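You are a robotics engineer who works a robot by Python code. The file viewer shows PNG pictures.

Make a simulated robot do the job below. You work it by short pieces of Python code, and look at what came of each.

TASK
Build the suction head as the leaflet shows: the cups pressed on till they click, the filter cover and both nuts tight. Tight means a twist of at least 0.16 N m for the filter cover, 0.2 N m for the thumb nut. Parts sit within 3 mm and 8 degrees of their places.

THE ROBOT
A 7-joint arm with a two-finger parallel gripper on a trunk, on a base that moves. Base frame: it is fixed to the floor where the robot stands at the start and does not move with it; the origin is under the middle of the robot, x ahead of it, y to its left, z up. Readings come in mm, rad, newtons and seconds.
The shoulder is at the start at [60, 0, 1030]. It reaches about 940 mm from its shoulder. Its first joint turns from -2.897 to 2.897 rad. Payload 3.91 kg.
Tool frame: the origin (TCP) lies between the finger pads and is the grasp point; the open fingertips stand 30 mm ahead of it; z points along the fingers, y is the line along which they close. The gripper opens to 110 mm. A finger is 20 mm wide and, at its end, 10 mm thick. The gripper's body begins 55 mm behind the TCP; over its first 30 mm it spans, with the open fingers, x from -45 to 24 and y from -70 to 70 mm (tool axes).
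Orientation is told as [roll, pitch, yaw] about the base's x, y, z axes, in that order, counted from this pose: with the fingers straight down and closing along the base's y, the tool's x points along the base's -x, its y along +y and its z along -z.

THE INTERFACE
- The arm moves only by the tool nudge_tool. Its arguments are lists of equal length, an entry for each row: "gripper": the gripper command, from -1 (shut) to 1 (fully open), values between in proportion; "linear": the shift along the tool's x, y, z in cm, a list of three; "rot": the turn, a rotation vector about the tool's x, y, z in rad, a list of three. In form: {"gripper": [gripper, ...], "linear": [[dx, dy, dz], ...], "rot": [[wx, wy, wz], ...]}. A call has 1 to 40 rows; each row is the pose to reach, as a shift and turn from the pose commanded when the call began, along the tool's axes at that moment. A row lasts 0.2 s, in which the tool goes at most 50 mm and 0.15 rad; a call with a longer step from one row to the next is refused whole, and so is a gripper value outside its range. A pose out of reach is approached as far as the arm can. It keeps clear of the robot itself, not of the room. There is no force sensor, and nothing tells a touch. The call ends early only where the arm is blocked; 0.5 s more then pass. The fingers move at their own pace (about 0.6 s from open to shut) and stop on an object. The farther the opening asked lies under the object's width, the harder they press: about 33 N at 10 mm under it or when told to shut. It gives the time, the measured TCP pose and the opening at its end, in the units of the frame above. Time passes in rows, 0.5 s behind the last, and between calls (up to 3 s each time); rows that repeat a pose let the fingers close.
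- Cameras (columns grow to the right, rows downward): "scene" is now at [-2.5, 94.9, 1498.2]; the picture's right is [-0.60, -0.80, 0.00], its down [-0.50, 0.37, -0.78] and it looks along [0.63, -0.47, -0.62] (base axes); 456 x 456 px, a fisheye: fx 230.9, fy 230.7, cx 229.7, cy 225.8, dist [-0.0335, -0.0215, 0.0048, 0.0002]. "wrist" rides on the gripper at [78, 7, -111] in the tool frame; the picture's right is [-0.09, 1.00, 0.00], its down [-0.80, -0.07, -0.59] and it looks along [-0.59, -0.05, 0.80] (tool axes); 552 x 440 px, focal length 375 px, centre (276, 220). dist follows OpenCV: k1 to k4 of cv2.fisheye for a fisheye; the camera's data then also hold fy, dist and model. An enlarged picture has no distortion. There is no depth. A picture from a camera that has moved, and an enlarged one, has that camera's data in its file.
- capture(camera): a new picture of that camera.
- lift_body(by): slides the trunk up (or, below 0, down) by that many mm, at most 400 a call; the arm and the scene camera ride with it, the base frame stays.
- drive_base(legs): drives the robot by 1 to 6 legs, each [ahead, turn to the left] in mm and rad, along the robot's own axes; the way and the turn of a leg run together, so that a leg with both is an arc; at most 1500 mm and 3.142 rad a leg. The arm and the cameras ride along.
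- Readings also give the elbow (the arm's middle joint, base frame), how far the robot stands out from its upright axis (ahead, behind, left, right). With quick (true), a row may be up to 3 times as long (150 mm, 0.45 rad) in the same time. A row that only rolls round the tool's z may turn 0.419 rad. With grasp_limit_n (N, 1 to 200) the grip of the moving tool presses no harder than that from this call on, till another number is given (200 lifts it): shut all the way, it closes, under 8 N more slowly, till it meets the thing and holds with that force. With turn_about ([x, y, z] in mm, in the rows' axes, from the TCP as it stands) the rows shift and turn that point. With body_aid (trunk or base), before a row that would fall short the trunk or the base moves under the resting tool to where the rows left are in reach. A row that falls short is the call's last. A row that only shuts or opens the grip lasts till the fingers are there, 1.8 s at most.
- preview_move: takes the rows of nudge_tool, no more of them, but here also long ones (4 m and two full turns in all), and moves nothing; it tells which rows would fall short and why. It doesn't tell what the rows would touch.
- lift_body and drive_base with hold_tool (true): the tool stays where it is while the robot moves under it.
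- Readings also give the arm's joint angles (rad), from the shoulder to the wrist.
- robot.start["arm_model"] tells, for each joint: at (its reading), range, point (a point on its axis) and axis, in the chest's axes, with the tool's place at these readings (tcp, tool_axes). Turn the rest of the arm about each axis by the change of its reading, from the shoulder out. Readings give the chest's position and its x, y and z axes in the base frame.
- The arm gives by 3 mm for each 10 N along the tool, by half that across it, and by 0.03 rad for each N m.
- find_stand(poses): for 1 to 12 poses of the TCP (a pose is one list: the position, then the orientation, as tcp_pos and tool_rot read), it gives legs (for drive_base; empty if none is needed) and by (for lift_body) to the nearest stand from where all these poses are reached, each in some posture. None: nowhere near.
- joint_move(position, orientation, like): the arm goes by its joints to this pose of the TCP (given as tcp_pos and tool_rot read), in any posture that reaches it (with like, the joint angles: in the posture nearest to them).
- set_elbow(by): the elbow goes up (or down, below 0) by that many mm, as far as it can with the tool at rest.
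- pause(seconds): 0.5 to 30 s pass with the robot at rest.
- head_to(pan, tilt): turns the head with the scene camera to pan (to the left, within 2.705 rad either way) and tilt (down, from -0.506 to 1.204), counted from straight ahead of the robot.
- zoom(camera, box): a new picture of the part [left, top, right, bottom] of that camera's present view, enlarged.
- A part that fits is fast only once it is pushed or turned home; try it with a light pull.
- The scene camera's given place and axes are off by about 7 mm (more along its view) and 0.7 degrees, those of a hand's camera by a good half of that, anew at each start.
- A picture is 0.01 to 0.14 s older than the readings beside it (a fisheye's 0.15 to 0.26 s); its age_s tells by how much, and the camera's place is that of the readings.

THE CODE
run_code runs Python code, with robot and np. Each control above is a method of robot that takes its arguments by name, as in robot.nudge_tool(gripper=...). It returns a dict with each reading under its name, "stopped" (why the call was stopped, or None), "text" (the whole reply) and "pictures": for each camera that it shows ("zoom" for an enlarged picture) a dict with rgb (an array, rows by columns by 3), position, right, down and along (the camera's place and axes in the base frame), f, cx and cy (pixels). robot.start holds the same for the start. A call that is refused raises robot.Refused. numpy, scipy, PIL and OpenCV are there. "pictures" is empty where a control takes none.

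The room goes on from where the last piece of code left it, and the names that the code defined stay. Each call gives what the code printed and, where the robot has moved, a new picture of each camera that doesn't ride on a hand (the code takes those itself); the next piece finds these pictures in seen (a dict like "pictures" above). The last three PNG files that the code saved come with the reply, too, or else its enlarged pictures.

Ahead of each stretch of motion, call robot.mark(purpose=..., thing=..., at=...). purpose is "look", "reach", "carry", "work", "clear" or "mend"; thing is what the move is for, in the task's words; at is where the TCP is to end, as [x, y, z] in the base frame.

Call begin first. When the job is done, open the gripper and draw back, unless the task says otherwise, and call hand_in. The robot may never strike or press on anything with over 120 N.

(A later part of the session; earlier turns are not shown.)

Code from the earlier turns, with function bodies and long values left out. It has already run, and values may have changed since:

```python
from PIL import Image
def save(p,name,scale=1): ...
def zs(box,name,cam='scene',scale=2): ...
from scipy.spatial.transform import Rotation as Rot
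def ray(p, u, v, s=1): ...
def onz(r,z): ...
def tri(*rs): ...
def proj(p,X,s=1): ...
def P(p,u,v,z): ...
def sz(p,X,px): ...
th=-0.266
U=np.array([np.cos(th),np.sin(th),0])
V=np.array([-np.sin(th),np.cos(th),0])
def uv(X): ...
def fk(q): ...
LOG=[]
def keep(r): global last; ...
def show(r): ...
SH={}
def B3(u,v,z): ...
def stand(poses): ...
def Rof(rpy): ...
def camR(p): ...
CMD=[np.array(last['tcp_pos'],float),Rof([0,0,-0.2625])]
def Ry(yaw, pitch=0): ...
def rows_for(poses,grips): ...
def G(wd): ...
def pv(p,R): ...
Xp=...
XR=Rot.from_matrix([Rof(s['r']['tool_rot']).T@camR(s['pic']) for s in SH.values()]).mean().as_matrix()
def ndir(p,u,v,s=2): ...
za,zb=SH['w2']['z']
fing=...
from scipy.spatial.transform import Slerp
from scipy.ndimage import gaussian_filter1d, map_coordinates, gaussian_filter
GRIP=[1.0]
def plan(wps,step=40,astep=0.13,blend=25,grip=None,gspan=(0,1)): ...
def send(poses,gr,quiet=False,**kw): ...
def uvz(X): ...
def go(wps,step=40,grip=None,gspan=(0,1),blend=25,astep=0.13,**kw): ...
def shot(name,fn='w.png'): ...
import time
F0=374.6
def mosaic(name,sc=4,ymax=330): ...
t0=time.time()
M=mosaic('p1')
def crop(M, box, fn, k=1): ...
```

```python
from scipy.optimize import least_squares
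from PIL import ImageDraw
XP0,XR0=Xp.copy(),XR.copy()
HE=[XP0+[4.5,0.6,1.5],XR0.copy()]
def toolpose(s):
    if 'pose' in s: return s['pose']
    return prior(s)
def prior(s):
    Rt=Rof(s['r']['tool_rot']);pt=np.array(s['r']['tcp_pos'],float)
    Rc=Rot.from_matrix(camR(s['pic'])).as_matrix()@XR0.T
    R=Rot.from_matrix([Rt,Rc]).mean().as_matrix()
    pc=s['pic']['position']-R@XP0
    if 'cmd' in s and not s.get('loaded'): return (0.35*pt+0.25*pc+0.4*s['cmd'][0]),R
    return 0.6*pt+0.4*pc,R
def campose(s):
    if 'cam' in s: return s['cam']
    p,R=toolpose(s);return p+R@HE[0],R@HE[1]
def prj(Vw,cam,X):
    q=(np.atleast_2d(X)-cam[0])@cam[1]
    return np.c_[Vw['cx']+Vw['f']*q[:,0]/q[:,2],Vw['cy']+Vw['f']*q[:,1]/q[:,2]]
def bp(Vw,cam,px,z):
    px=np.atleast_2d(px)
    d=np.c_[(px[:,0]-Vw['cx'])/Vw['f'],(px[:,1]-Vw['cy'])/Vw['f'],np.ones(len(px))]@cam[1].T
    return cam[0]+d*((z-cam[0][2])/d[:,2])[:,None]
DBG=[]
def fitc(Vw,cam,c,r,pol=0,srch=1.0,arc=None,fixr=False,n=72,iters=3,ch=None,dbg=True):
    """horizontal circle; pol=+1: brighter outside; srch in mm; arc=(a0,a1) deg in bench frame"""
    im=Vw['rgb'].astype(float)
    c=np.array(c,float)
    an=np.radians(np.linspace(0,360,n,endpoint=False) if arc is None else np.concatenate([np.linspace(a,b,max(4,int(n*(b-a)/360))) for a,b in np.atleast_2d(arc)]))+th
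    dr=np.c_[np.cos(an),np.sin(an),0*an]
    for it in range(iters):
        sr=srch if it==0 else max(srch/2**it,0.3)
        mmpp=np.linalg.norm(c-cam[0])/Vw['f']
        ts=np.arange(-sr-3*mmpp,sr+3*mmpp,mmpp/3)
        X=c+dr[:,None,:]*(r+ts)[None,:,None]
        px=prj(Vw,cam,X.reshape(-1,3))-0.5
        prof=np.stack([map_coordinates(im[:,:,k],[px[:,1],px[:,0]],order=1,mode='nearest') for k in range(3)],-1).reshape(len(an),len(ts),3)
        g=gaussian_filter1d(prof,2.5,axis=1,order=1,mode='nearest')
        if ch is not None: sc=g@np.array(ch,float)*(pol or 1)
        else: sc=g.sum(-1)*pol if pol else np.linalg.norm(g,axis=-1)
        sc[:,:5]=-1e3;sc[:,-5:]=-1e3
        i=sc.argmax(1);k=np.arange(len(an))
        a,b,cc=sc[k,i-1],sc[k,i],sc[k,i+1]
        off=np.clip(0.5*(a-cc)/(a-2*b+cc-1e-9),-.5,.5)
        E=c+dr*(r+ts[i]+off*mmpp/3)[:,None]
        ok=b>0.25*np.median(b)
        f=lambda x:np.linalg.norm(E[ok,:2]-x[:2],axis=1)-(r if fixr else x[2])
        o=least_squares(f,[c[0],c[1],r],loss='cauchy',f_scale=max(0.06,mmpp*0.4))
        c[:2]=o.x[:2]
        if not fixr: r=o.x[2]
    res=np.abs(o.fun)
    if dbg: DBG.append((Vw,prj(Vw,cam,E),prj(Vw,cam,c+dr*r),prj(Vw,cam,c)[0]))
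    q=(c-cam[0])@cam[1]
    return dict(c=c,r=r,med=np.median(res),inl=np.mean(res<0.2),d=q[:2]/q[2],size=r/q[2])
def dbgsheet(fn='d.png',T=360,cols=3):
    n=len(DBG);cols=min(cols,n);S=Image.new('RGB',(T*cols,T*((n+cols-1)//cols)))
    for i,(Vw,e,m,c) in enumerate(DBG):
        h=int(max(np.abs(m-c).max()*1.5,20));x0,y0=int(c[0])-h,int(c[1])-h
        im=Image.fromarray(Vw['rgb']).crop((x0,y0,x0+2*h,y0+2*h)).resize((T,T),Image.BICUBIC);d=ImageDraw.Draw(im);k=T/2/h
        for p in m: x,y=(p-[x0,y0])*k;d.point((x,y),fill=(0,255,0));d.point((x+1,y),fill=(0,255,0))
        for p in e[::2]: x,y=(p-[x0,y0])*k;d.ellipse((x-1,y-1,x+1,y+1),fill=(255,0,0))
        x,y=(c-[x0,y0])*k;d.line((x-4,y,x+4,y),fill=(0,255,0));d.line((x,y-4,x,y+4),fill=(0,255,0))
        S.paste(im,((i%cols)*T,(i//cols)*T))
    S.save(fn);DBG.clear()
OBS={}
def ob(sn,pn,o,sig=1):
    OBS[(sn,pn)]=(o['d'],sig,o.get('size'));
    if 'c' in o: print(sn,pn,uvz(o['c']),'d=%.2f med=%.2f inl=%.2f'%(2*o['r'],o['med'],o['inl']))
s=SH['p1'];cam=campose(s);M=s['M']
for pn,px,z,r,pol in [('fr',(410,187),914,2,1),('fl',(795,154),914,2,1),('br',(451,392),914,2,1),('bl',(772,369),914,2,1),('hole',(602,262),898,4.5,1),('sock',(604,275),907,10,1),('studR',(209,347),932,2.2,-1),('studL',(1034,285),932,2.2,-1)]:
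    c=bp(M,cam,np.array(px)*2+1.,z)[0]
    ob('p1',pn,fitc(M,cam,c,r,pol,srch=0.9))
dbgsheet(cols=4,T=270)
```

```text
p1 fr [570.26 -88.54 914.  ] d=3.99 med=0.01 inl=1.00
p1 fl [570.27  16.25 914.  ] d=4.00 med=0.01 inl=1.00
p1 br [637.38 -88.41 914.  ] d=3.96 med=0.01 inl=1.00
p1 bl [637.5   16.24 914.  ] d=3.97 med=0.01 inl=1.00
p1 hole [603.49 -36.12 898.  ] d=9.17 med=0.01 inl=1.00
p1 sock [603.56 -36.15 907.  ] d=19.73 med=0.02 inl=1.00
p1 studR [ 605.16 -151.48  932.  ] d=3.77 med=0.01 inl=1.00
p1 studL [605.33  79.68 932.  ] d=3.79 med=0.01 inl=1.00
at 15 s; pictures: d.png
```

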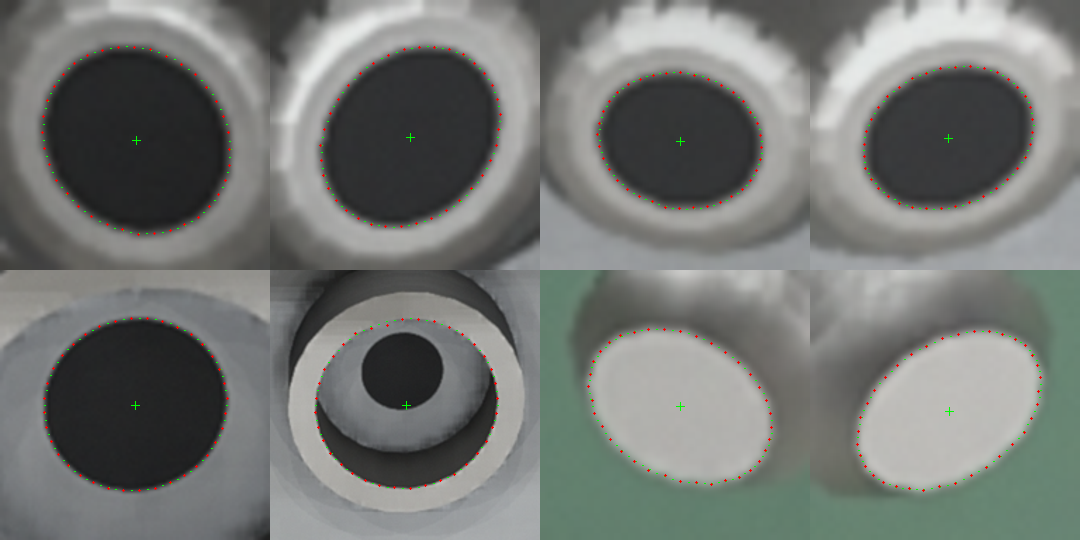

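```python
sc_=robot.capture(camera='scene')['pictures']['scene']
def fishpx(p,X):
    q=camR(p).T@(X-p['position']);r=np.hypot(q[0],q[1]);t=np.arctan2(r,q[2]);k=p['dist']
    td=t*(1+k[0]*t**2+k[1]*t**4+k[2]*t**6+k[3]*t**8)
    return np.array([p['cx']+p['f']*td*q[0]/r,p['cy']+p['fy']*td*q[1]/r])
def szoom(X,h=30,fn=None,scale=2):
    p=robot.capture(camera='scene')['pictures']['scene']
    c=np.clip(fishpx(p,X),h,456-h)
    z=robot.zoom(camera='scene',box=[c[0]-h,c[1]-h,c[0]+h,c[1]+h])['pictures']['zoom']
    if fn: save(z,fn,scale)
    return z
def ncam(p): return np.array(p['position'],float),Rot.from_matrix(camR(p)).as_matrix()
SC=ncam(sc_);print(SC[0],[ (ncam(robot.capture(camera='scene')['pictures']['scene'])[0]) for i in range(2)])
for n,X in [('a',B3(605,10,900)),('b',B3(605,-100,900)),('c',B3(880,170,835))]:
    z=szoom(X,30 if n!='c' else 36,n+'.png');globals()['S'+n]=z;print({k:z[k] for k in ['f','cx','cy','position','along']})
```

```text
[ 248.    42.  1403.1] [array([ 248. ,   42. , 1403.1]), array([ 248. ,   42. , 1403.1])]
{'f': 1506.9, 'cx': -256.9, 'cy': 28.1, 'position': array([ 248. ,   42. , 1403.1]), 'along': array([ 0.66, -0.01, -0.75])}
{'f': 1254.9, 'cx': -429.3, 'cy': 4.7, 'position': array([ 248. ,   42. , 1403.1]), 'along': array([ 0.66, -0.01, -0.75])}
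{'f': 1379.3, 'cx': 54.9, 'cy': 418.8, 'position': array([ 248. ,   42. , 1403.1]), 'along': array([ 0.66, -0.01, -0.75])}
at 15 s; pictures: a.png, b.png, c.png
```

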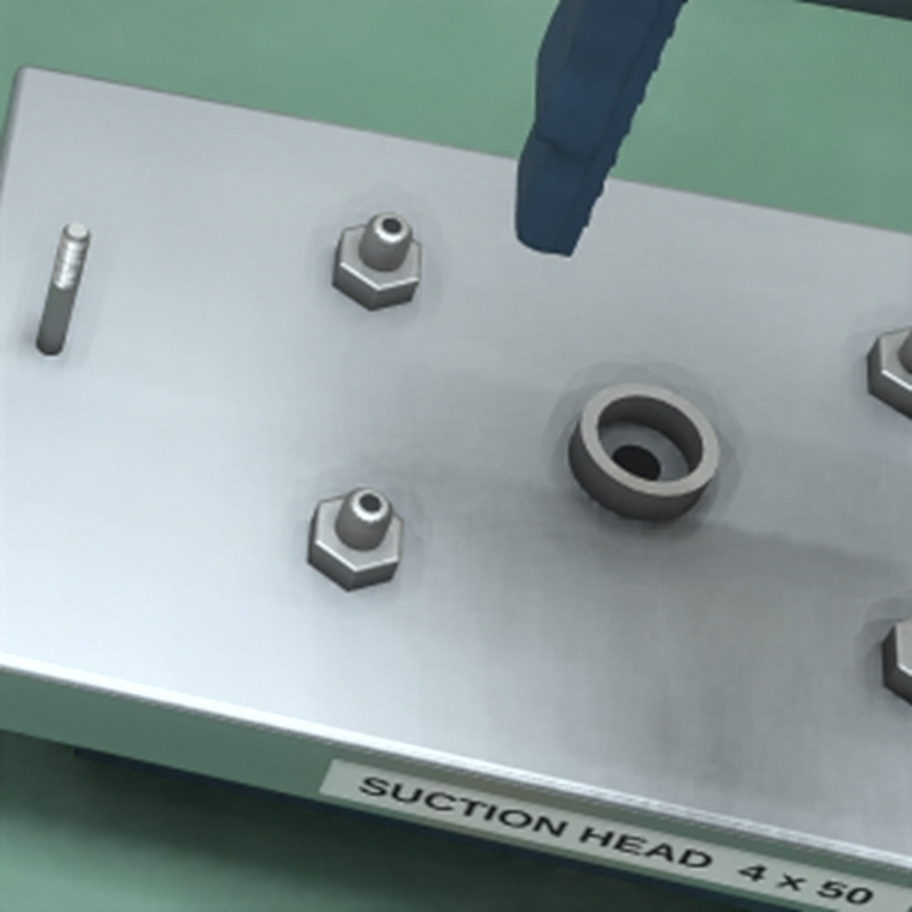

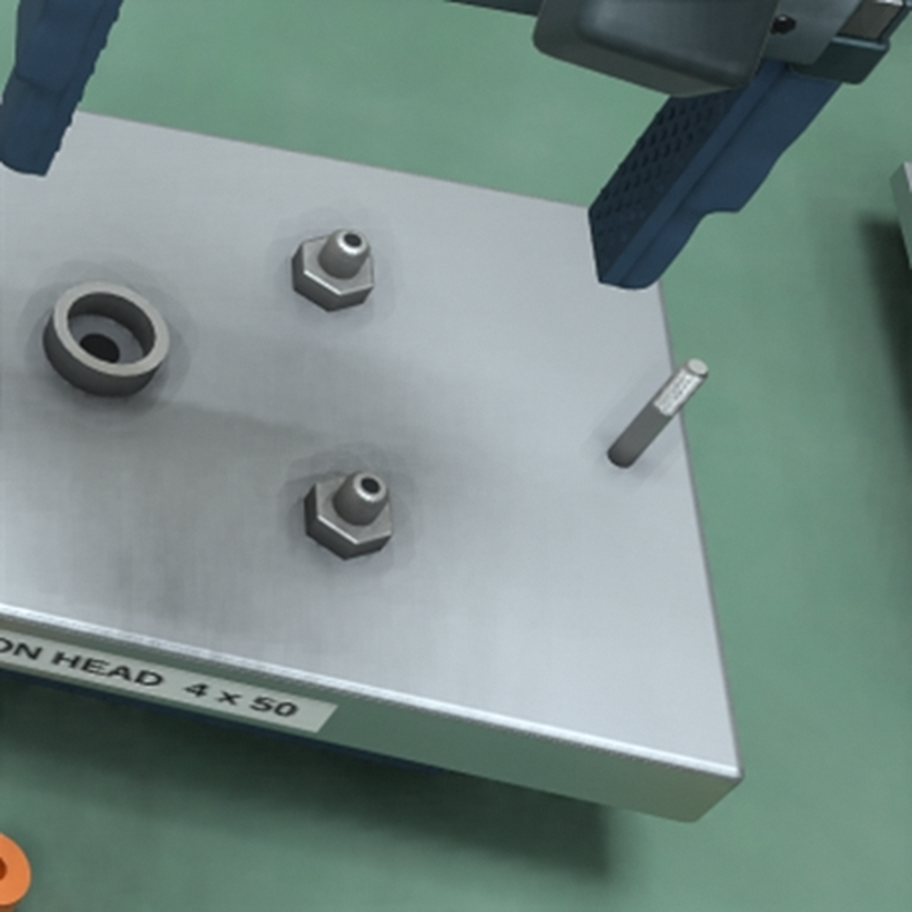

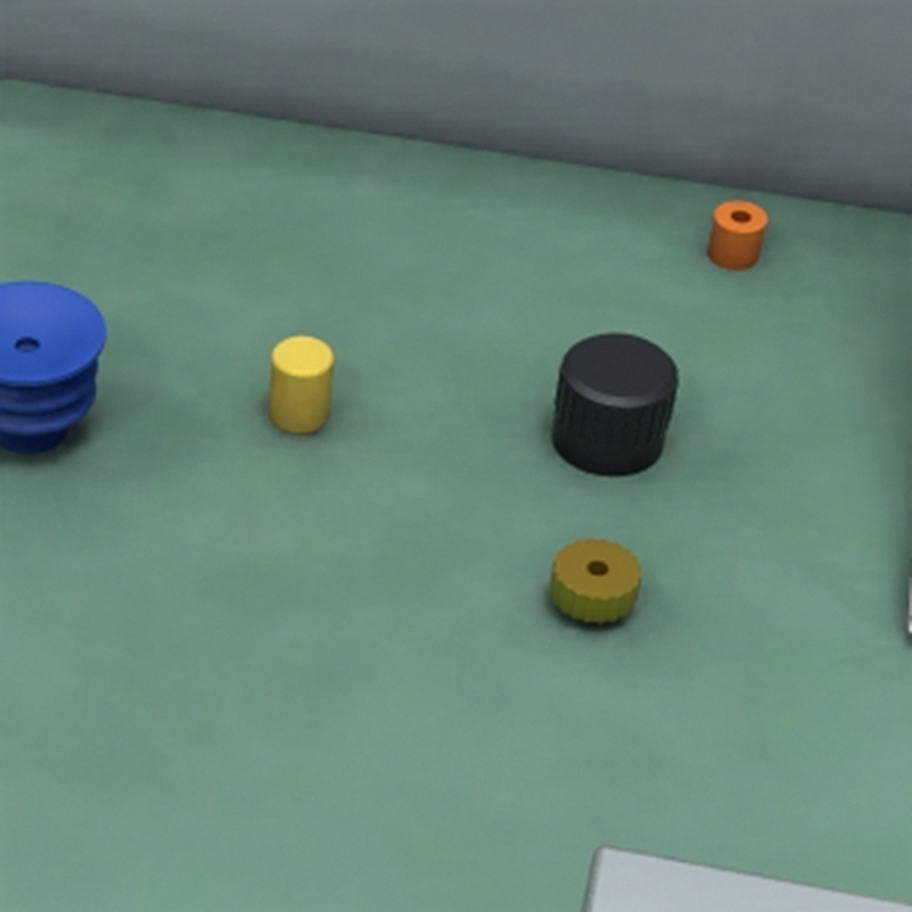

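```python
def nd(p,u,v,s=2): return np.array([((u+.5)/s-p['cx'])/p['f'],((v+.5)/s-p['cy'])/p['f']])
for pn,Vw,px,z,r,pol in [('fl',Sa,(370,502),900,2.1,1),('bl',Sa,(391,225),900,2.1,1),('sock',Sa,(649,437),893,10.5,1),('fr',Sb,(370,485),900,2.1,1),('br',Sb,(352,240),900,2.1,1),('studR',Sb,(697,369),918,2,-1),('studL',Sa,(76,231),918,2,-1),('nutB',Sc,(597,569),838,3,1),('spB',Sc,(740,217),842,3.3,1),('filt',Sc,(302,356),850,9.5,-1)]:
    c=bp(Vw,SC,np.array(px)/2+.25,z)[0]
    ob('S',pn,fitc(Vw,SC,c,r,pol,srch=1.0),sig=1)
dbgsheet(cols=5,T=220)
FING=[('wrist',nd(za,154,384),(1,-1)),('wrist',nd(za,234,608),(-1,-1)),('wrist',nd(zb,545,118),(1,1)),('wrist',nd(zb,515,349),(-1,1)),
      ('S',nd(Sb,599,281),(1,-1)),('S',nd(Sb,589,213),(-1,-1)),('S',nd(Sa,570,255),(1,1))]
PL=dict(u=610.,v=-36.,z=884.,yaw=0.,a=36.,b=56.,hn=17.,hs=9.,L=123.,hS=36.)
def platepts(PL):
    c=B3(PL['u'],PL['v'],PL['z']);e1=Rot.from_euler('z',PL['yaw']).apply(U);e2=Rot.from_euler('z',PL['yaw']).apply(V);e3=np.array([0,0,1.])
    d=dict(hole=c,sock=c+e3*PL['hs'],studL=c+e2*PL['L']+e3*PL['hS'],studR=c-e2*PL['L']+e3*PL['hS'])
    for n,(i,j) in dict(fr=(-1,-1),fl=(-1,1),br=(1,-1),bl=(1,1)).items(): d[n]=c+e1*i*PL['a']+e2*j*PL['b']+e3*PL['hn']
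    return d
PTS={}
SC0=(SC[0].copy(),SC[1].copy());SCb=[SC0[0].copy(),SC0[1].copy()]
EXTRA=[]
def BA(verbose=True):
    pk=list(PL);pp=platepts(PL)
    cnt={}
    for (sn,pn) in OBS: cnt[pn]=cnt.get(pn,0)+1
    free=[pn for pn in cnt if pn not in pp and cnt[pn]>=2]
    use={k:v for k,v in OBS.items() if k[1] in pp or k[1] in free}
    shots=sorted({k[0] for k in use}-{'S'});pri={s:prior(SH[s]) for s in shots}
    for pn in free:
        if pn not in PTS:
            rs=[]
            for (sn,q),(d,_,_) in use.items():
                if q==pn:
                    cm=SCb if sn=='S' else campose(SH[sn]);dd=cm[1]@np.r_[d,1];rs.append((cm[0],dd/np.linalg.norm(dd)))
            PTS[pn]=tri(*rs)[0]
    x0=np.r_[np.zeros(12),9.6,55.,30.,[PL[k] for k in pk],np.zeros(6*len(shots)),np.concatenate([PTS[p] for p in free]) if free else []]
    x0[:3]=HE[0]-XP0
    rv=lambda w:Rot.from_rotvec(w/1000).as_matrix()
    def unpack(x):
        he=(XP0+x[:3],rv(x[3:6])@XR0);sc=(SC0[0]+x[6:9],rv(x[9:12])@SC0[1]);fg=x[12:15]
        pl=dict(zip(pk,x[15:15+len(pk)]));o=15+len(pk)
        ps={s:(pri[s][0]+x[o+6*i:o+6*i+3],rv(x[o+6*i+3:o+6*i+6])@pri[s][1]) for i,s in enumerate(shots)}
        dl=x[o:o+6*len(shots)].reshape(-1,6);o+=6*len(shots)
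        pts=platepts(pl);pts.update({p:x[o+3*i:o+3*i+3] for i,p in enumerate(free)})
        return he,sc,fg,pl,ps,dl,pts
    def res(x,lab=False):
        he,sc,fg,pl,ps,dl,pts=unpack(x)
        R=[x[:3]/4,x[3:6]/6,x[6:9]/6,x[9:12]/10,(fg-[9.7,55,29.8])/[.5,.25,.5]];Lb=['he_t','he_r','sc_t','sc_r','fing']
        for s,d in zip(shots,dl): R.append(d/np.r_[[SH[s].get('sig',0.55)]*3,[0.9]*3]);Lb.append(s)
        for (sn,pn),(d,sg,_) in use.items():
            cm=sc if sn=='S' else (ps[sn][0]+ps[sn][1]@he[0],ps[sn][1]@he[1])
            q=(pts[pn]-cm[0])@cm[1];R.append((q[:2]/q[2]-d)/(sg*0.00025));Lb.append((sn,pn))
        for cn,d,(i,j) in FING:
            X=np.array([i*fg[0],j*fg[1],fg[2]])
            if cn=='wrist': q=(X-he[0])@he[1];sg=0.0015
            else: q=(ps['p1'][0]+ps['p1'][1]@X-sc[0])@sc[1];sg=0.001
            R.append((q[:2]/q[2]-d)/sg);Lb.append(cn+'fing')
        for f in EXTRA: R.append(np.atleast_1d(f(pl,pts)));Lb.append('extra')
        return (R,Lb) if lab else np.concatenate(R)
    o=least_squares(res,x0,loss='soft_l1',f_scale=2,x_scale='jac')
    he,sc,fg,pl,ps,dl,pts=unpack(o.x)
    sd=np.sqrt(np.diag(np.linalg.pinv(o.jac.T@o.jac)))
    HE[0],HE[1]=he;SCb[0],SCb[1]=sc;PL.update(pl);PTS.update(pts)
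    for s in shots: SH[s]['pose']=ps[s]
    if verbose:
        print('cost',round(o.cost,1),'HE',he[0],o.x[3:6],'sd',sd[:6],'SC',o.x[6:12],'fg',fg)
        print({k:(round(v,4 if k=='yaw' else 2),round(s,2)) for (k,v),s in zip([(k,float(v)) for k,v in pl.items()],map(float,sd[15:]))})
        for i,p in enumerate(free): print(p,uvz(pts[p]),sd[15+len(pk)+6*len(shots)+3*i:][:3])
        for r,l in zip(*res(o.x,True)):
            if np.abs(r).max()>2.2: print('  big',l,r)
BA()
```

```text
S fl [585.31  18.88 900.  ] d=4.18 med=0.02 inl=1.00
S bl [656.58  18.89 900.  ] d=4.18 med=0.06 inl=1.00
S sock [620.28 -36.17 893.  ] d=20.85 med=0.03 inl=0.99
S fr [585.13 -91.85 900.  ] d=4.18 med=0.05 inl=1.00
S br [656.42 -91.88 900.  ] d=4.19 med=0.07 inl=1.00
S studR [ 623.82 -159.17  918.  ] d=3.84 med=0.03 inl=1.00
S studL [624.03  83.87 918.  ] d=3.62 med=0.07 inl=0.94
S nutB [847.   115.92 838.  ] d=6.26 med=0.04 inl=1.00
S spB [1026.43   92.92  842.  ] d=6.63 med=0.03 inl=1.00
S filt [907.25 218.87 850.  ] d=19.39 med=0.15 inl=0.61
cost 22.6 HE [  81.8     7.63 -109.26] [ 2.29 -2.13 -0.91] sd [0.55 0.36 0.86 1.33 2.53 2.25] SC [-4.9   8.28  3.03 -6.27  8.3  -3.21] fg [ 9.42 54.87 29.78]
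{'u': (611.72, 0.97), 'v': (-35.81, 0.58), 'z': (882.09, 1.84), 'yaw': (0.0015, 0.0), 'a': (35.75, 0.28), 'b': (55.71, 0.43), 'hn': (17.84, 0.23), 'hs': (9.77, 0.22), 'L': (121.27, 0.93), 'hS': (39.76, 0.39)}
  big Sfing [-3.88 -0.43]
  big Sfing [-4.26 -1.99]
at 15 s; pictures: d.png
```

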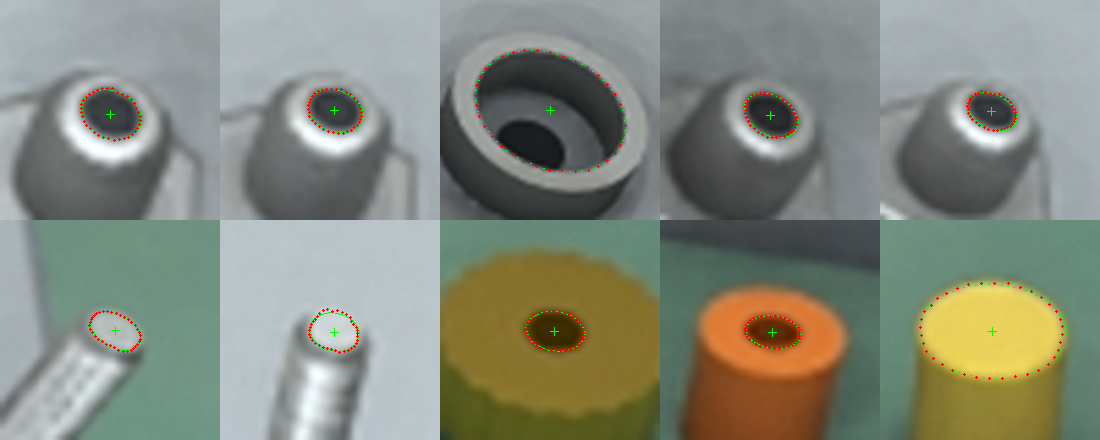

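```python
def SP(Vw,u,v,z): return uvz(bp(Vw,SCb,(np.array([u,v])+.5)/2,z)[0])
for T in [818,822,826]:
    print(T,'filter bot',SP(Sc,299,413,T),'top',SP(Sc,302,356,T+27),'cover',SP(Sc,608,438,T),SP(Sc,618,369,T+28),'wall',SP(Sc,740,192,T),'spB',SP(Sc,734,252,T))
robot.mark(purpose='reach',thing='filter',at=list(B3(896,216,865)))
go([(B3(893,214,925),Ry(0))],grip=G(50),gspan=(0.2,1))
s=shot('f1')
```

```text
818 filter bot [904.81 219.74 818.  ] top [900.56 219.5  845.  ] cover [918.19 120.94 818.  ] [918.5  121.85 846.  ] wall [1061.     93.25  818.  ] spB [1026.     91.73  818.  ]
822 filter bot [900.16 219.01 822.  ] top [895.72 218.73 849.  ] cover [913.45 120.88 822.  ] [913.53 121.79 850.  ] wall [1055.29   93.38  822.  ] spB [1020.52   91.87  822.  ]
826 filter bot [895.51 218.28 826.  ] top [890.87 217.97 853.  ] cover [908.71 120.83 826.  ] [908.55 121.72 854.  ] wall [1049.58   93.51  826.  ] spB [1015.05   92.01  826.  ]
t 18.3 cmd [893. 214. 925.] err [ 0.99 -2.66  0.9 ] rot mrad [-4. -2. -0.] w 49.6 q [-0.539, 0.899, -0.276, 0.878, 0.216, 1.386, 0.326] trunk 950.7
at 18 s; pictures: scene, w.png
```

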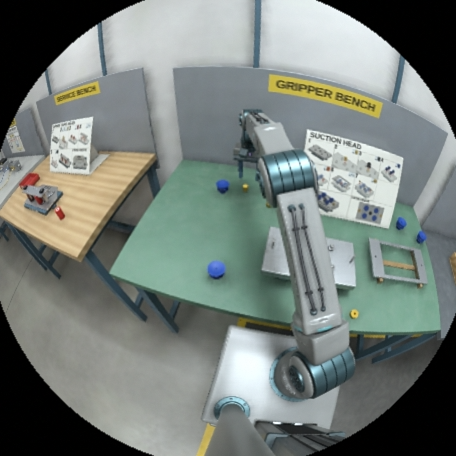

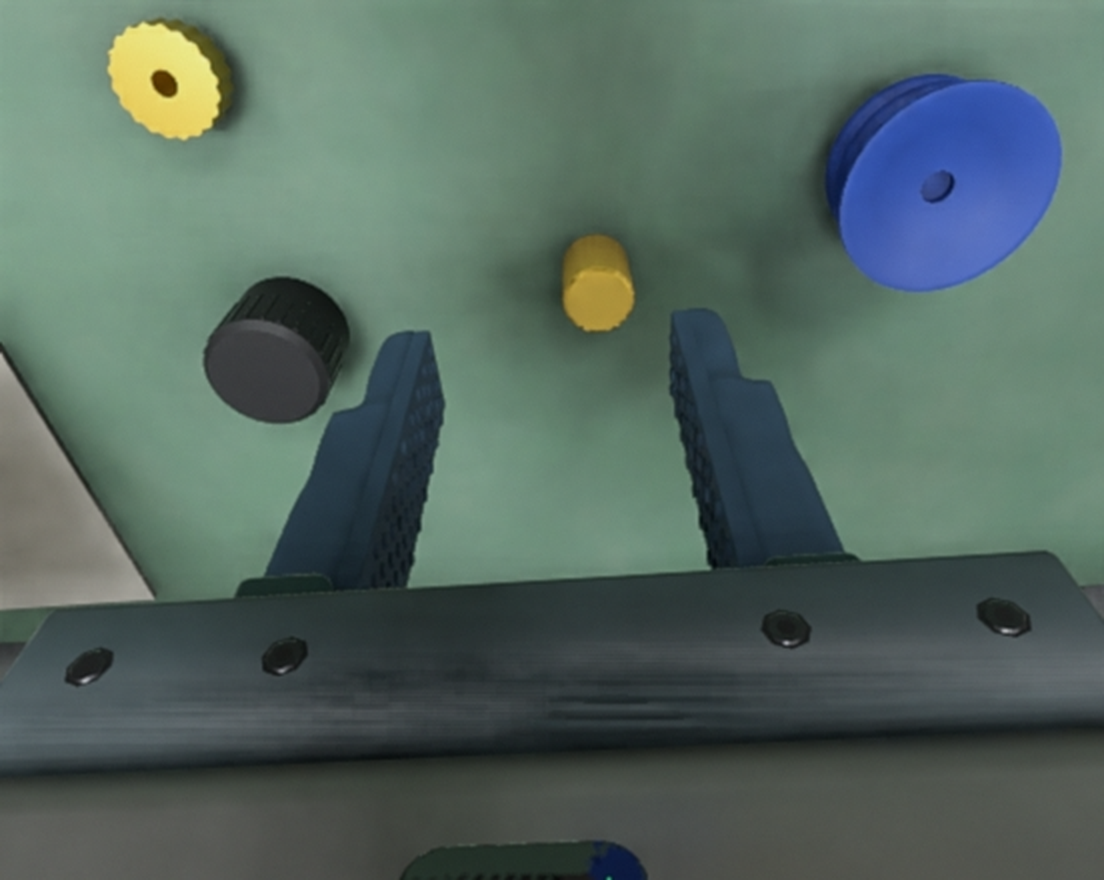

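```python
M=mosaic('f1');s=SH['f1'];cam=campose(s)
def fc(sn,px,z,r,pol=0,**k):
    s=SH[sn];cam=campose(s);M=s['M'];c=bp(M,cam,(np.array(px)+.5)*M['sc']/2,z)[0]
    return fitc(M,cam,c,r,pol,**k)
def pr(n,o): print(n,uvz(o['c']),'d=%.2f med=%.2f inl=%.2f'%(2*o['r'],o['med'],o['inl']));return o
ob('f1','nutB',fc('f1',(164,83),836,3,1))
o=pr('filt top',fc('f1',(598,299),849,9.5,0,srch=1.5,arc=(-100,100)))
o=pr('filt bot',fc('f1',(595,268),822,9.5,0,srch=1.5,arc=(100,260)))
o=pr('cover top',fc('f1',(267,370),850,17,0,srch=2,arc=(-130,60)))
o=pr('cover bot',fc('f1',(290,327),822,17.5,0,srch=2,arc=(70,230)))
o=pr('cup lip',fc('f1',(950,185),864,25,0,srch=3,arc=(-70,130)))
dbgsheet()
crop(M,[180,200,760,450],'a.png')
SH['f1']['S']=szoom(B3(895,235,850),30,'b.png')
```

```text
f1 nutB [843.13 120.93 836.  ] d=6.48 med=0.01 inl=1.00
filt top [903.59 223.79 849.  ] d=19.15 med=0.04 inl=0.93
filt bot [905.67 223.91 822.  ] d=19.55 med=0.03 inl=1.00
cover top [918.79 126.67 850.  ] d=35.48 med=0.02 inl=0.89
cover bot [918.76 126.73 822.  ] d=35.54 med=0.01 inl=1.00
cup lip [876.74 304.28 864.  ] d=47.92 med=0.02 inl=1.00
at 18 s; pictures: d.png, a.png, b.png
```

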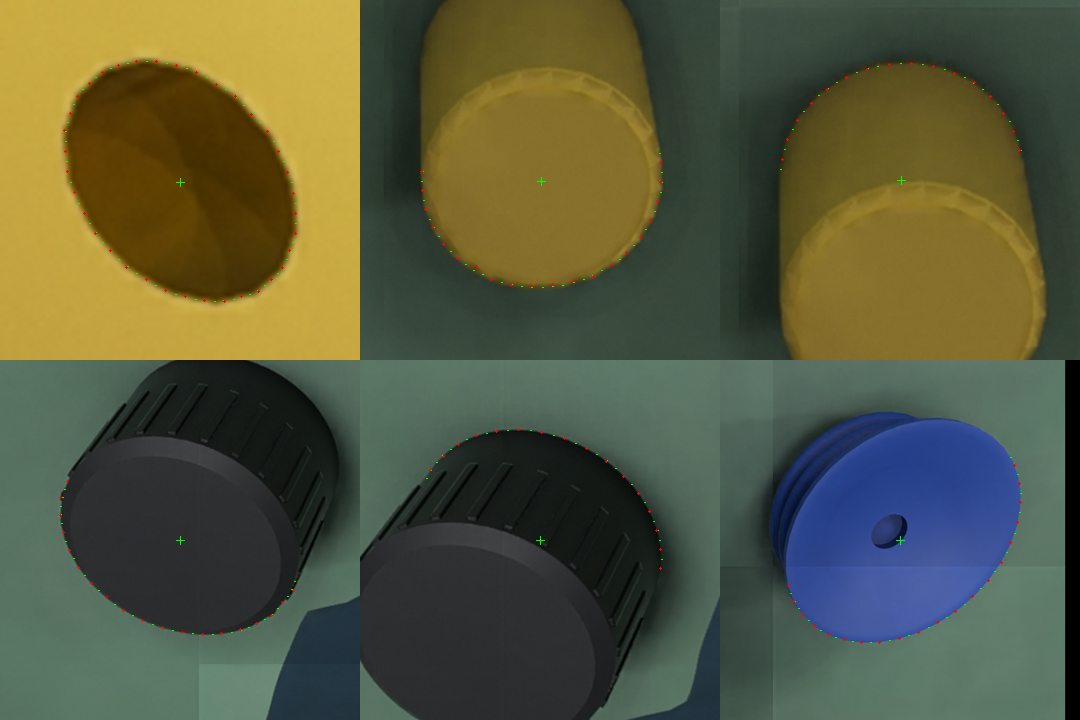

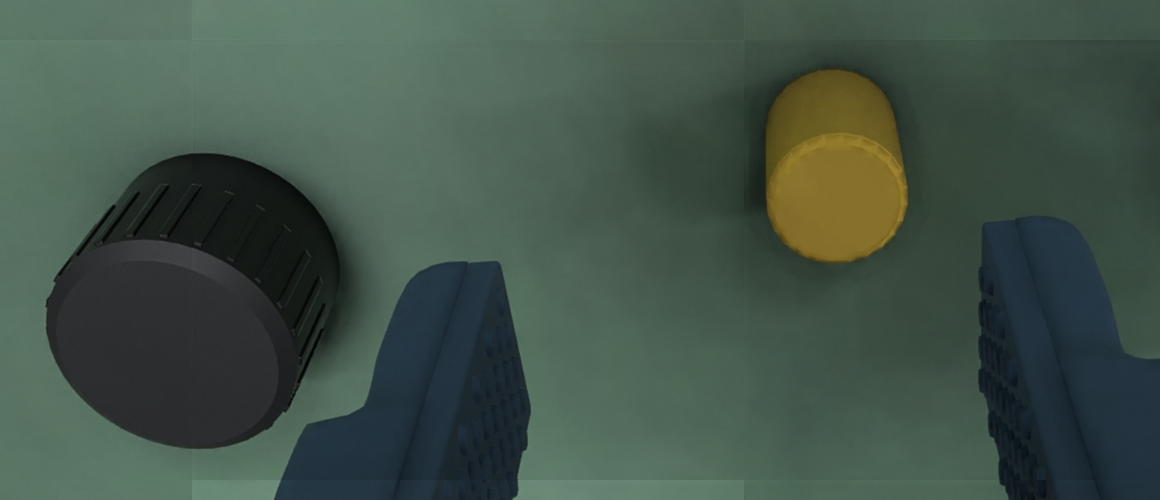

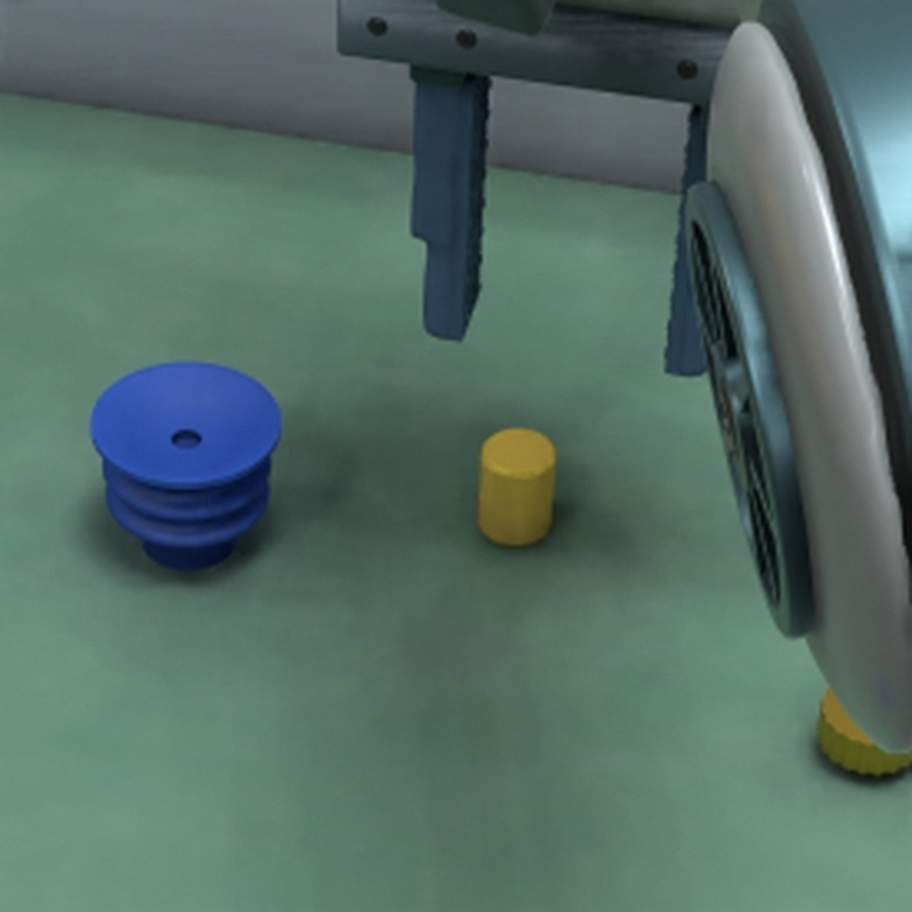

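```python
def fs(Vw,px,z,r,pol=0,**k):
    c=bp(Vw,SCb,(np.array(px)+.5)/2,z)[0];return fitc(Vw,SCb,c,r,pol,**k)
Sf=SH['f1']['S']
ob('S','cupL',fs(Sf,(186,423),857,25,0,srch=2,arc=(-110,110)),sig=2)
ob('f1','cupL',fc('f1',(950,185),857,25,0,srch=3,arc=(-70,130)))
ob('S','filt',fs(Sf,(518,451),842,9.7,0,srch=1.5,arc=(-90,100)),sig=2)
ob('f1','filt',fc('f1',(598,299),842,9.7,0,srch=1.5,arc=(-100,100)),sig=2)
ob('S','covb',fs(Sc,(608,438),816,18,0,srch=3,arc=(100,270)),sig=2)
ob('f1','covb',fc('f1',(290,327),816,18,0,srch=2,arc=(70,230)))
ob('S','filtb',fs(Sf,(515,524),816,10,0,srch=2,arc=(110,280)),sig=2)
ob('f1','filtb',fc('f1',(595,268),816,10,0,srch=1.5,arc=(100,260)),sig=2)
dbgsheet(cols=4,T=270)
BA()
for (sn,pn),(d,sg,size) in OBS.items():
    if pn in PTS:
        cm=SCb if sn=='S' else campose(SH[sn]);print(sn,pn,round(2*size*((PTS[pn]-cm[0])@cm[1])[2],2),end='; ')
```

```text
S cupL [876.28 302.73 857.  ] d=49.21 med=0.05 inl=0.95
f1 cupL [879.41 307.72 857.  ] d=49.88 med=0.02 inl=1.00
S filt [904.45 219.81 842.  ] d=18.93 med=0.09 inl=0.92
f1 filt [907.05 223.92 842.  ] d=19.87 med=0.04 inl=0.90
S covb [920.01 121.3  816.  ] d=36.00 med=0.02 inl=1.00
f1 covb [921.78 124.1  816.  ] d=36.54 med=0.01 inl=1.00
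S filtb [906.91 220.02 816.  ] d=19.13 med=0.06 inl=0.97
f1 filtb [908.32 224.01 816.  ] d=20.10 med=0.03 inl=1.00
cost 24.8 HE [  82.24    7.62 -109.52] [ 2.36 -3.7  -1.3 ] sd [0.5  0.34 0.83 1.31 2.32 1.97] SC [-9.63  9.22  6.97 -4.15  5.8  -0.74] fg [ 9.47 55.01 29.81]
{'u': (612.93, 0.74), 'v': (-35.55, 0.55), 'z': (880.1, 1.29), 'yaw': (0.002, 0.0), 'a': (36.18, 0.16), 'b': (56.33, 0.25), 'hn': (17.99, 0.2), 'hs': (9.84, 0.22), 'L': (122.67, 0.54), 'hS': (40.08, 0.31)}
nutB [843.56 118.79 832.2 ] [0.72 0.57 1.11]
filt [906.78 223.75 842.26] [1.   0.59 1.59]
cupL [879.3  307.77 856.67] [0.91 0.73 1.33]
covb [921.13 124.36 817.19] [0.87 0.75 1.38]
filtb [907.53 223.81 817.53] [0.98 0.6  1.61]
  big Sfing [-4.53 -1.01]
  big Sfing [-4.81 -2.39]
p1 fr 4.3; p1 fl 4.3; p1 br 4.26; p1 bl 4.27; p1 hole 9.9; p1 sock 21.28; p1 studR 4.01; p1 studL 4.02; S fl 4.25; S bl 4.24; S sock 21.22; S fr 4.25; S br 4.26; S studR 3.87; S studL 3.64; S nutB 6.37; S filt 19.1; f1 nutB 6.6; S cupL 49.76; f1 cupL 50.01; f1 filt 19.86; S covb 36.25; f1 covb 36.38; S filtb 19.26; f1 filtb 19.97;
at 18 s; pictures: d.png
```

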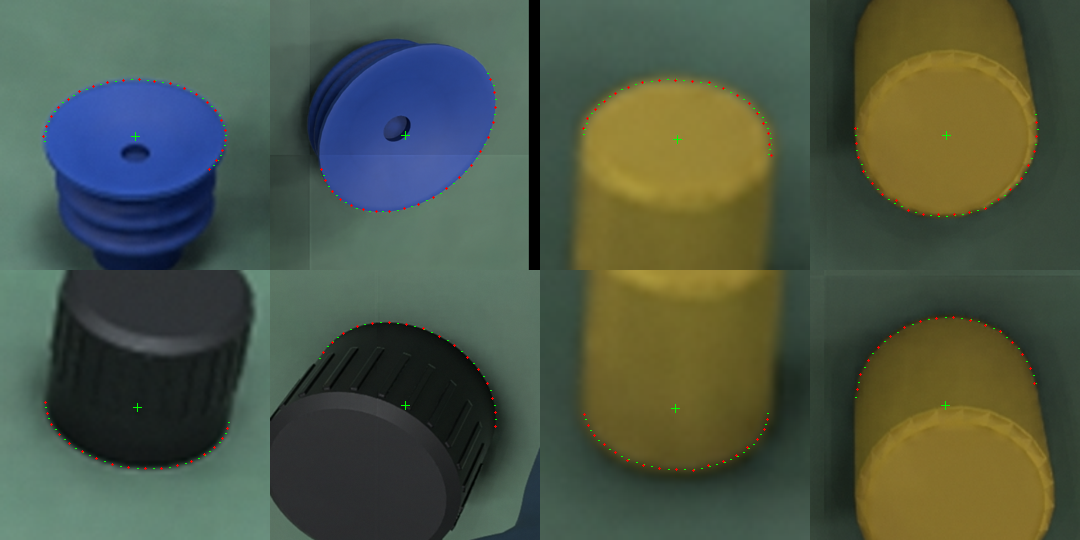

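```python
def overlay(Vw,cam,pts,fn,k=2,col=(255,0,0)):
    im=Image.fromarray(Vw['rgb']).resize((Vw['rgb'].shape[1]*k,Vw['rgb'].shape[0]*k),Image.BICUBIC);d=ImageDraw.Draw(im)
    for x,y in prj(Vw,cam,np.array(pts))*k: d.ellipse((x-2,y-2,x+2,y+2),fill=col)
    im.save(fn)
def fpts(sn,h):
    p,R=toolpose(SH[sn]);return [p+R@[i*9.5,j*h,29.8] for i in(1,-1) for j in (1,-1)]
overlay(Sb,SCb,fpts('p1',55),'a.png');overlay(Sf,SCb,fpts('f1',24.9),'b.png')
print(uvz(toolpose(SH['f1'])[0]),uvz(toolpose(SH['p1'])[0]))
```

```text
[893.56 212.25 925.63] [ 589.93  -50.25 1011.34]
at 18 s; pictures: a.png, b.png
```

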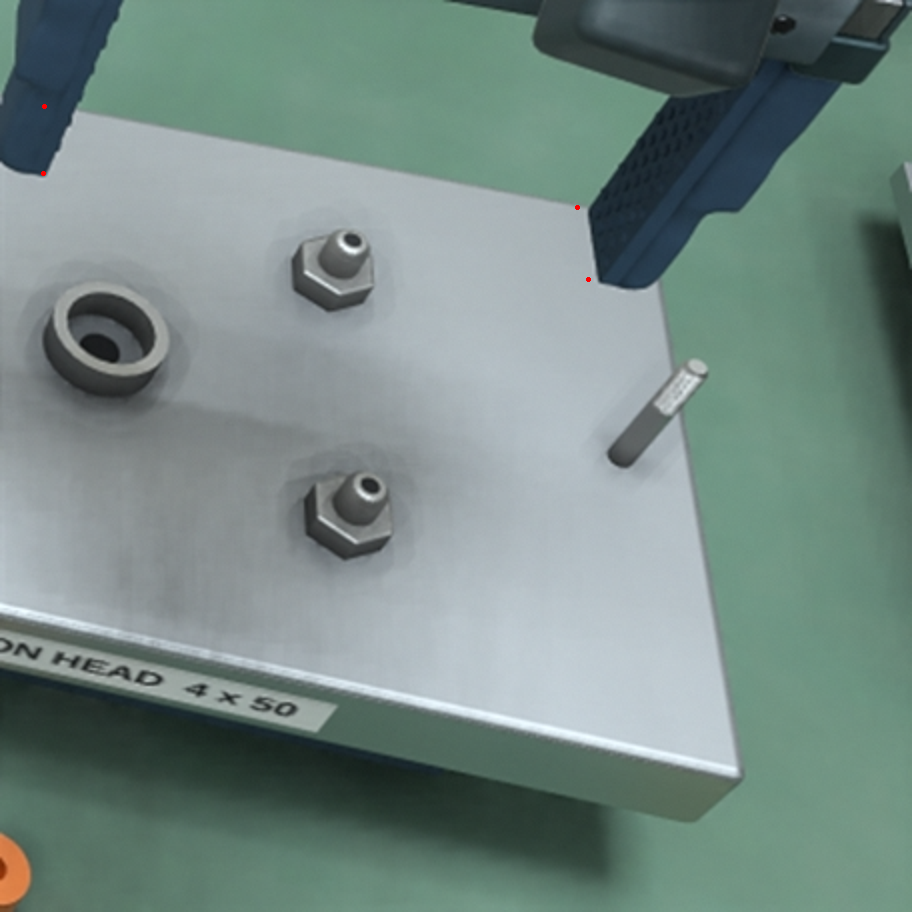

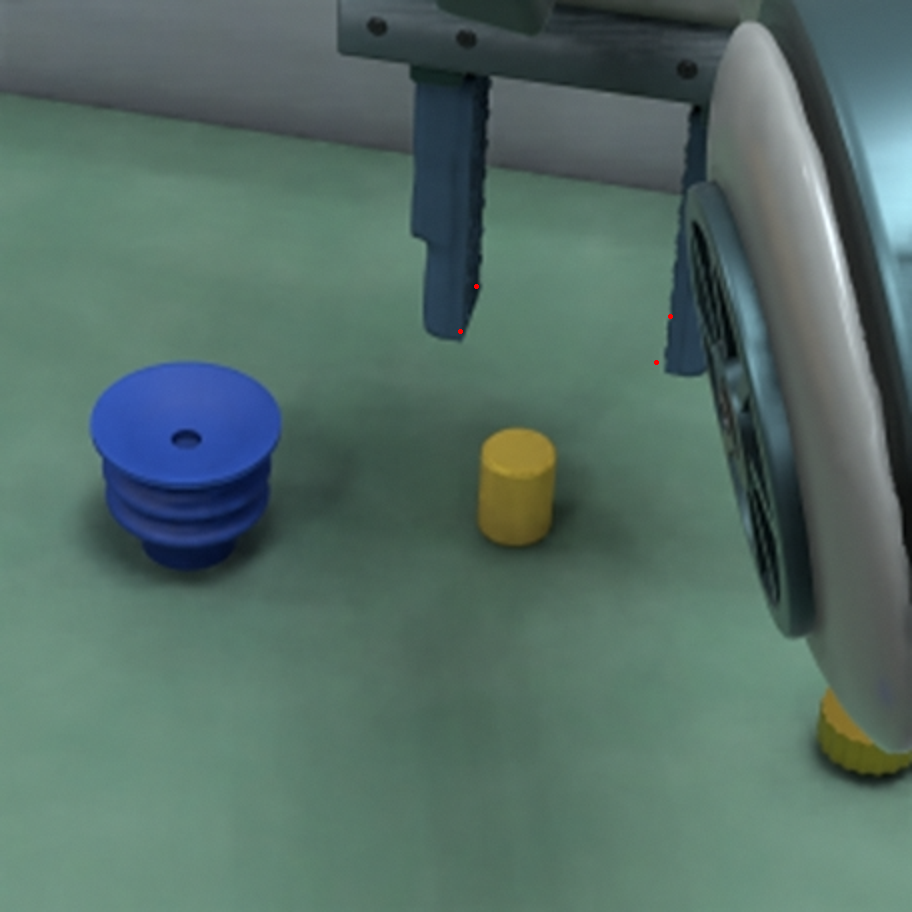

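```python
M=SH['f1']['M']
FING=[('wrist',nd(za,154,384),(1,-1),54.9,None),('wrist',nd(za,234,608),(-1,-1),54.9,None),('wrist',nd(zb,545,118),(1,1),54.9,None),('wrist',nd(zb,515,349),(-1,1),54.9,None),
      ('S',nd(Sb,599,281),(1,-1),54.9,'p1'),('S',nd(Sb,589,213),(-1,-1),54.9,'p1'),('S',nd(Sa,570,255),(1,1),54.9,'p1'),
      ('wrist',nd(M,499+360,262+400,1),(1,-1),24.9,None),('wrist',nd(M,531+360,412+400,1),(-1,-1),24.9,None),('wrist',nd(M,985+360,223+400,1),(1,1),24.9,None),
      ('S',nd(Sf,462,340),(1,1),24.9,'f1'),('S',nd(Sf,665,373),(1,-1),24.9,'f1')]
import inspect
def BA(verbose=True):
    pk=list(PL);pp=platepts(PL)
    cnt={}
    for (sn,pn) in OBS: cnt[pn]=cnt.get(pn,0)+1
    free=[pn for pn in cnt if pn not in pp and cnt[pn]>=2]
    use={k:v for k,v in OBS.items() if k[1] in pp or k[1] in free}
    shots=sorted({k[0] for k in use}-{'S'});pri={s:prior(SH[s]) for s in shots}
    for pn in free:
        if pn not in PTS:
            rs=[]
            for (sn,q),(d,_,_) in use.items():
                if q==pn:
                    cm=SCb if sn=='S' else campose(SH[sn]);dd=cm[1]@np.r_[d,1];rs.append((cm[0],dd/np.linalg.norm(dd)))
            PTS[pn]=tri(*rs)[0]
    x0=np.r_[np.zeros(12),9.6,0.8,30.,[PL[k] for k in pk],np.zeros(6*len(shots)),np.concatenate([PTS[p] for p in free]) if free else []]
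    x0[:3]=HE[0]-XP0
    rv=lambda w:Rot.from_rotvec(w/1000).as_matrix()
    def unpack(x):
        he=(XP0+x[:3],rv(x[3:6])@XR0);sc=(SC0[0]+x[6:9],rv(x[9:12])@SC0[1]);fg=x[12:15]
        pl=dict(zip(pk,x[15:15+len(pk)]));o=15+len(pk)
        ps={s:(pri[s][0]+x[o+6*i:o+6*i+3],rv(x[o+6*i+3:o+6*i+6])@pri[s][1]) for i,s in enumerate(shots)}
        dl=x[o:o+6*len(shots)].reshape(-1,6);o+=6*len(shots)
        pts=platepts(pl);pts.update({p:x[o+3*i:o+3*i+3] for i,p in enumerate(free)})
        return he,sc,fg,pl,ps,dl,pts
    def res(x,lab=False):
        he,sc,fg,pl,ps,dl,pts=unpack(x)
        R=[x[:3]/4,x[3:6]/6,x[6:9]/6,x[9:12]/10,(fg-[9.7,0.7,29.8])/[.5,.6,.5]];Lb=['he_t','he_r','sc_t','sc_r','fing']
        for s,d in zip(shots,dl): R.append(d/np.r_[[SH[s].get('sig',0.55)]*3,[0.9]*3]);Lb.append(s)
        for (sn,pn),(d,sg,size) in use.items():
            cm=sc if sn=='S' else (ps[sn][0]+ps[sn][1]@he[0],ps[sn][1]@he[1])
            q=(pts[pn]-cm[0])@cm[1];R.append((q[:2]/q[2]-d)/(sg*0.00025));Lb.append((sn,pn))
            if pn.startswith('cup') and sn!='S': R.append([(2*size*q[2]-50)/0.15]);Lb.append((sn,pn,'size'))
        for cn,d,(i,j),hw,sn in FING:
            X=np.array([i*fg[0],j*(hw+fg[1]),fg[2]])
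            if cn=='wrist': q=(X-he[0])@he[1];sg=0.001
            else: q=(ps[sn][0]+ps[sn][1]@X-sc[0])@sc[1];sg=0.0007
            R.append((q[:2]/q[2]-d)/sg);Lb.append((cn+'fing',i,j,hw))
        for f in EXTRA: R.append(np.atleast_1d(f(pl,pts)));Lb.append('extra')
        return (R,Lb) if lab else np.concatenate(R)
    o=least_squares(res,x0,loss='soft_l1',f_scale=2,x_scale='jac')
    he,sc,fg,pl,ps,dl,pts=unpack(o.x)
    sd=np.sqrt(np.diag(np.linalg.pinv(o.jac.T@o.jac)))
    HE[0],HE[1]=he;SCb[0],SCb[1]=sc;PL.update(pl);PTS.update(pts)
    for s in shots: SH[s]['pose']=ps[s]
    if verbose:
        print('cost',round(o.cost,1),'HE',he[0],o.x[3:6],'sd',sd[:6],'SC',o.x[6:12],'fg',fg)
        print({k:(round(v,4 if k=='yaw' else 2),round(s,2)) for (k,v),s in zip([(k,float(v)) for k,v in pl.items()],map(float,sd[15:]))})
        for i,p in enumerate(free): print(p,uvz(pts[p]),sd[15+len(pk)+6*len(shots)+3*i:][:3])
        for r,l in zip(*res(o.x,True)):
            if np.abs(r).max()>2.2: print('  big',l,r)
BA()
print(uvz(toolpose(SH['f1'])[0]),uvz(toolpose(SH['p1'])[0]))
```

```text
cost 45.7 HE [  83.7     7.41 -111.53] [ 1.33 -4.6  -1.08] sd [0.43 0.29 0.75 1.31 2.34 1.48] SC [-10.7   14.77  10.67  -8.3    7.15  -4.3 ] fg [ 9.63  0.83 29.85]
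{'u': (612.93, 0.73), 'v': (-35.36, 0.53), 'z': (880.2, 1.13), 'yaw': (0.0014, 0.0), 'a': (36.51, 0.14), 'b': (56.83, 0.22), 'hn': (18.13, 0.2), 'hs': (9.91, 0.22), 'L': (123.8, 0.46), 'hS': (40.38, 0.3)}
nutB [841.83 119.13 834.92] [0.7  0.55 1.  ]
filt [904.63 223.6  845.35] [0.93 0.57 1.44]
cupL [877.72 307.6  858.72] [0.73 0.6  1.01]
covb [919.15 124.6  819.87] [0.84 0.73 1.3 ]
filtb [905.55 223.69 820.44] [0.92 0.58 1.46]
  big sc_t [-1.78  2.46  1.78]
  big ('Sfing', 1, -1, 54.9) [-5.78 -0.67]
  big ('Sfing', -1, -1, 54.9) [-6.43 -2.98]
[893.29 212.11 925.48] [ 590.23  -50.12 1011.47]
at 18 s; pictures: none, as the robot has not moved
```

```python
for i in range(4):
    z=robot.zoom(camera='wrist',box=[253,105,345,178.33])['pictures']['zoom']
    cam=campose(SH['f1']);o=fitc(z,cam,PTS['filtb'],10,0,srch=1.5,arc=(100,260),dbg=False)
    print(z['age_s'],uvz(o['c']),z['position'])
z=szoom(B3(895,235,850),30);print(z['age_s']);overlay(z,SCb,fpts('f1',25.7),'b.png')
FING=[f for f in FING if f[0]=='wrist']
BA()
print(uvz(toolpose(SH['f1'])[0]),uvz(toolpose(SH['p1'])[0]))
```

```text
0.026 [905.58 223.69 820.44] [ 844.3   -3.8 1038.7]
0.026 [905.56 223.69 820.44] [ 844.3   -3.8 1038.7]
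0.026 [905.56 223.68 820.44] [ 844.3   -3.8 1038.7]
0.026 [905.57 223.68 820.44] [ 844.3   -3.8 1038.7]
0.237
cost 7.2 HE [  83.18    7.57 -111.32] [ 2.65 -2.36 -0.48] sd [0.49 0.28 0.81 1.27 2.33 1.5 ] SC [-12.04   5.47   7.15  -0.36   2.99   1.7 ] fg [ 9.6   0.67 29.84]
{'u': (610.87, 0.9), 'v': (-35.82, 0.53), 'z': (882.89, 1.71), 'yaw': (0.0015, 0.0), 'a': (35.96, 0.2), 'b': (55.99, 0.32), 'hn': (17.93, 0.21), 'hs': (9.82, 0.22), 'L': (121.91, 0.68), 'hS': (39.94, 0.34)}
nutB [842.47 118.62 834.12] [0.68 0.56 1.08]
filt [905.56 223.58 844.59] [0.95 0.57 1.54]
cupL [878.31 307.56 858.75] [0.74 0.6  1.05]
covb [919.79 124.36 819.52] [0.84 0.73 1.37]
filtb [906.23 223.64 820.01] [0.93 0.58 1.56]
[893.75 212.26 925.88] [ 589.74  -50.23 1011.1 ]
at 18 s; pictures: b.png
```

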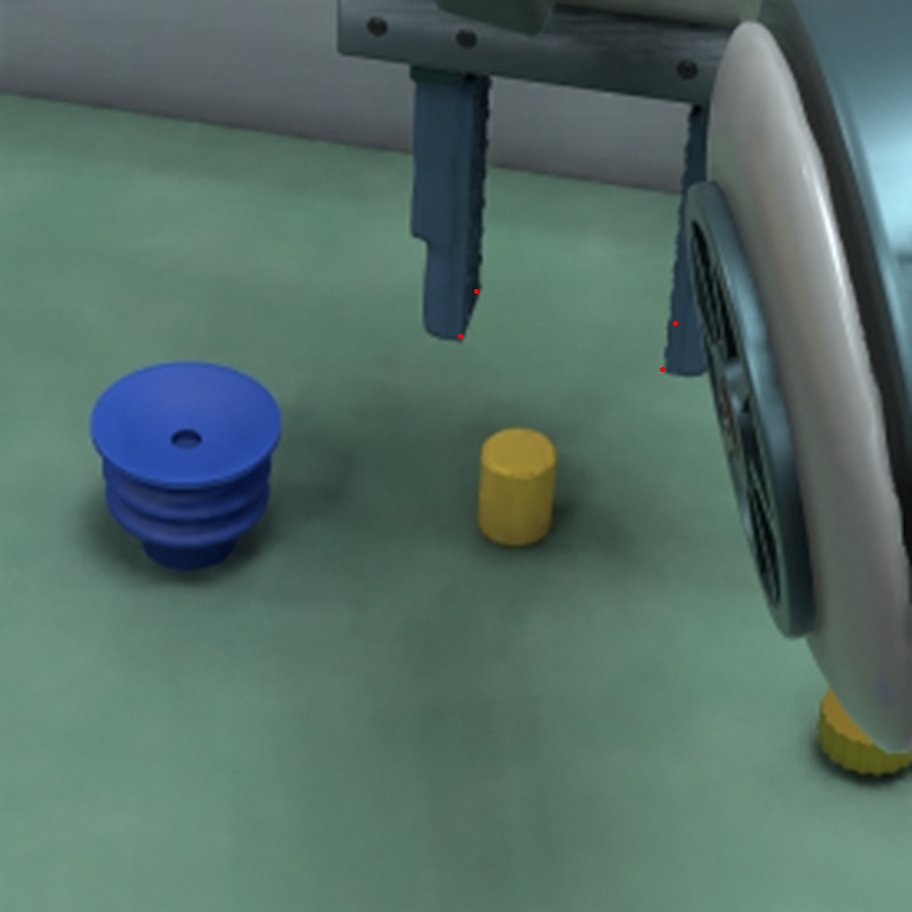

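```python
EXTRA[:]=[lambda pl,pts:np.array([(pl['a']-36)/.08,(pl['b']-56)/.1,(pl['L']-122)/.2])]
BA(False);print(uvz(PTS['filt']),uvz(PTS['filtb']),PL)
def grasp(wps,g=-1,step=30,blend=10,pre=None,**kw):
    poses,gr=plan(wps,step=step,blend=blend,grip=pre)
    poses+= [poses[-1]]*2;gr+=[gr[-1],g]
    return send(poses,gr,**kw)
f=uvz(PTS['filtb']);robot.mark(purpose='reach',thing='filter',at=list(B3(f[0],f[1],862)))
grasp([(B3(f[0],f[1],890),Ry(0)),(B3(f[0],f[1],862),Ry(0))],step=25)
s=shot('f2');M=mosaic('f2')
```

```text
[905.57 223.6  844.6 ] [906.26 223.66 820.01] {'u': np.float64(610.9454797186368), 'v': np.float64(-35.84285530542521), 'z': np.float64(882.7485192134318), 'yaw': np.float64(0.001448067829832275), 'a': np.float64(35.9849738189286), 'b': np.float64(56.02112175182514), 'hn': np.float64(17.93317515644574), 'hs': np.float64(9.822035116039618), 'L': np.float64(121.981637084531), 'hS': np.float64(39.94537762892825)}
t 20.2 cmd [906.26 223.66 862.  ] err [ 1.06 -1.53 -0.8 ] rot mrad [-2. -4.  1.] w 18.6 q [-0.536, 0.997, -0.26, 0.873, 0.223, 1.293, 0.332] trunk 950.6
at 20 s; pictures: scene, w.png
```

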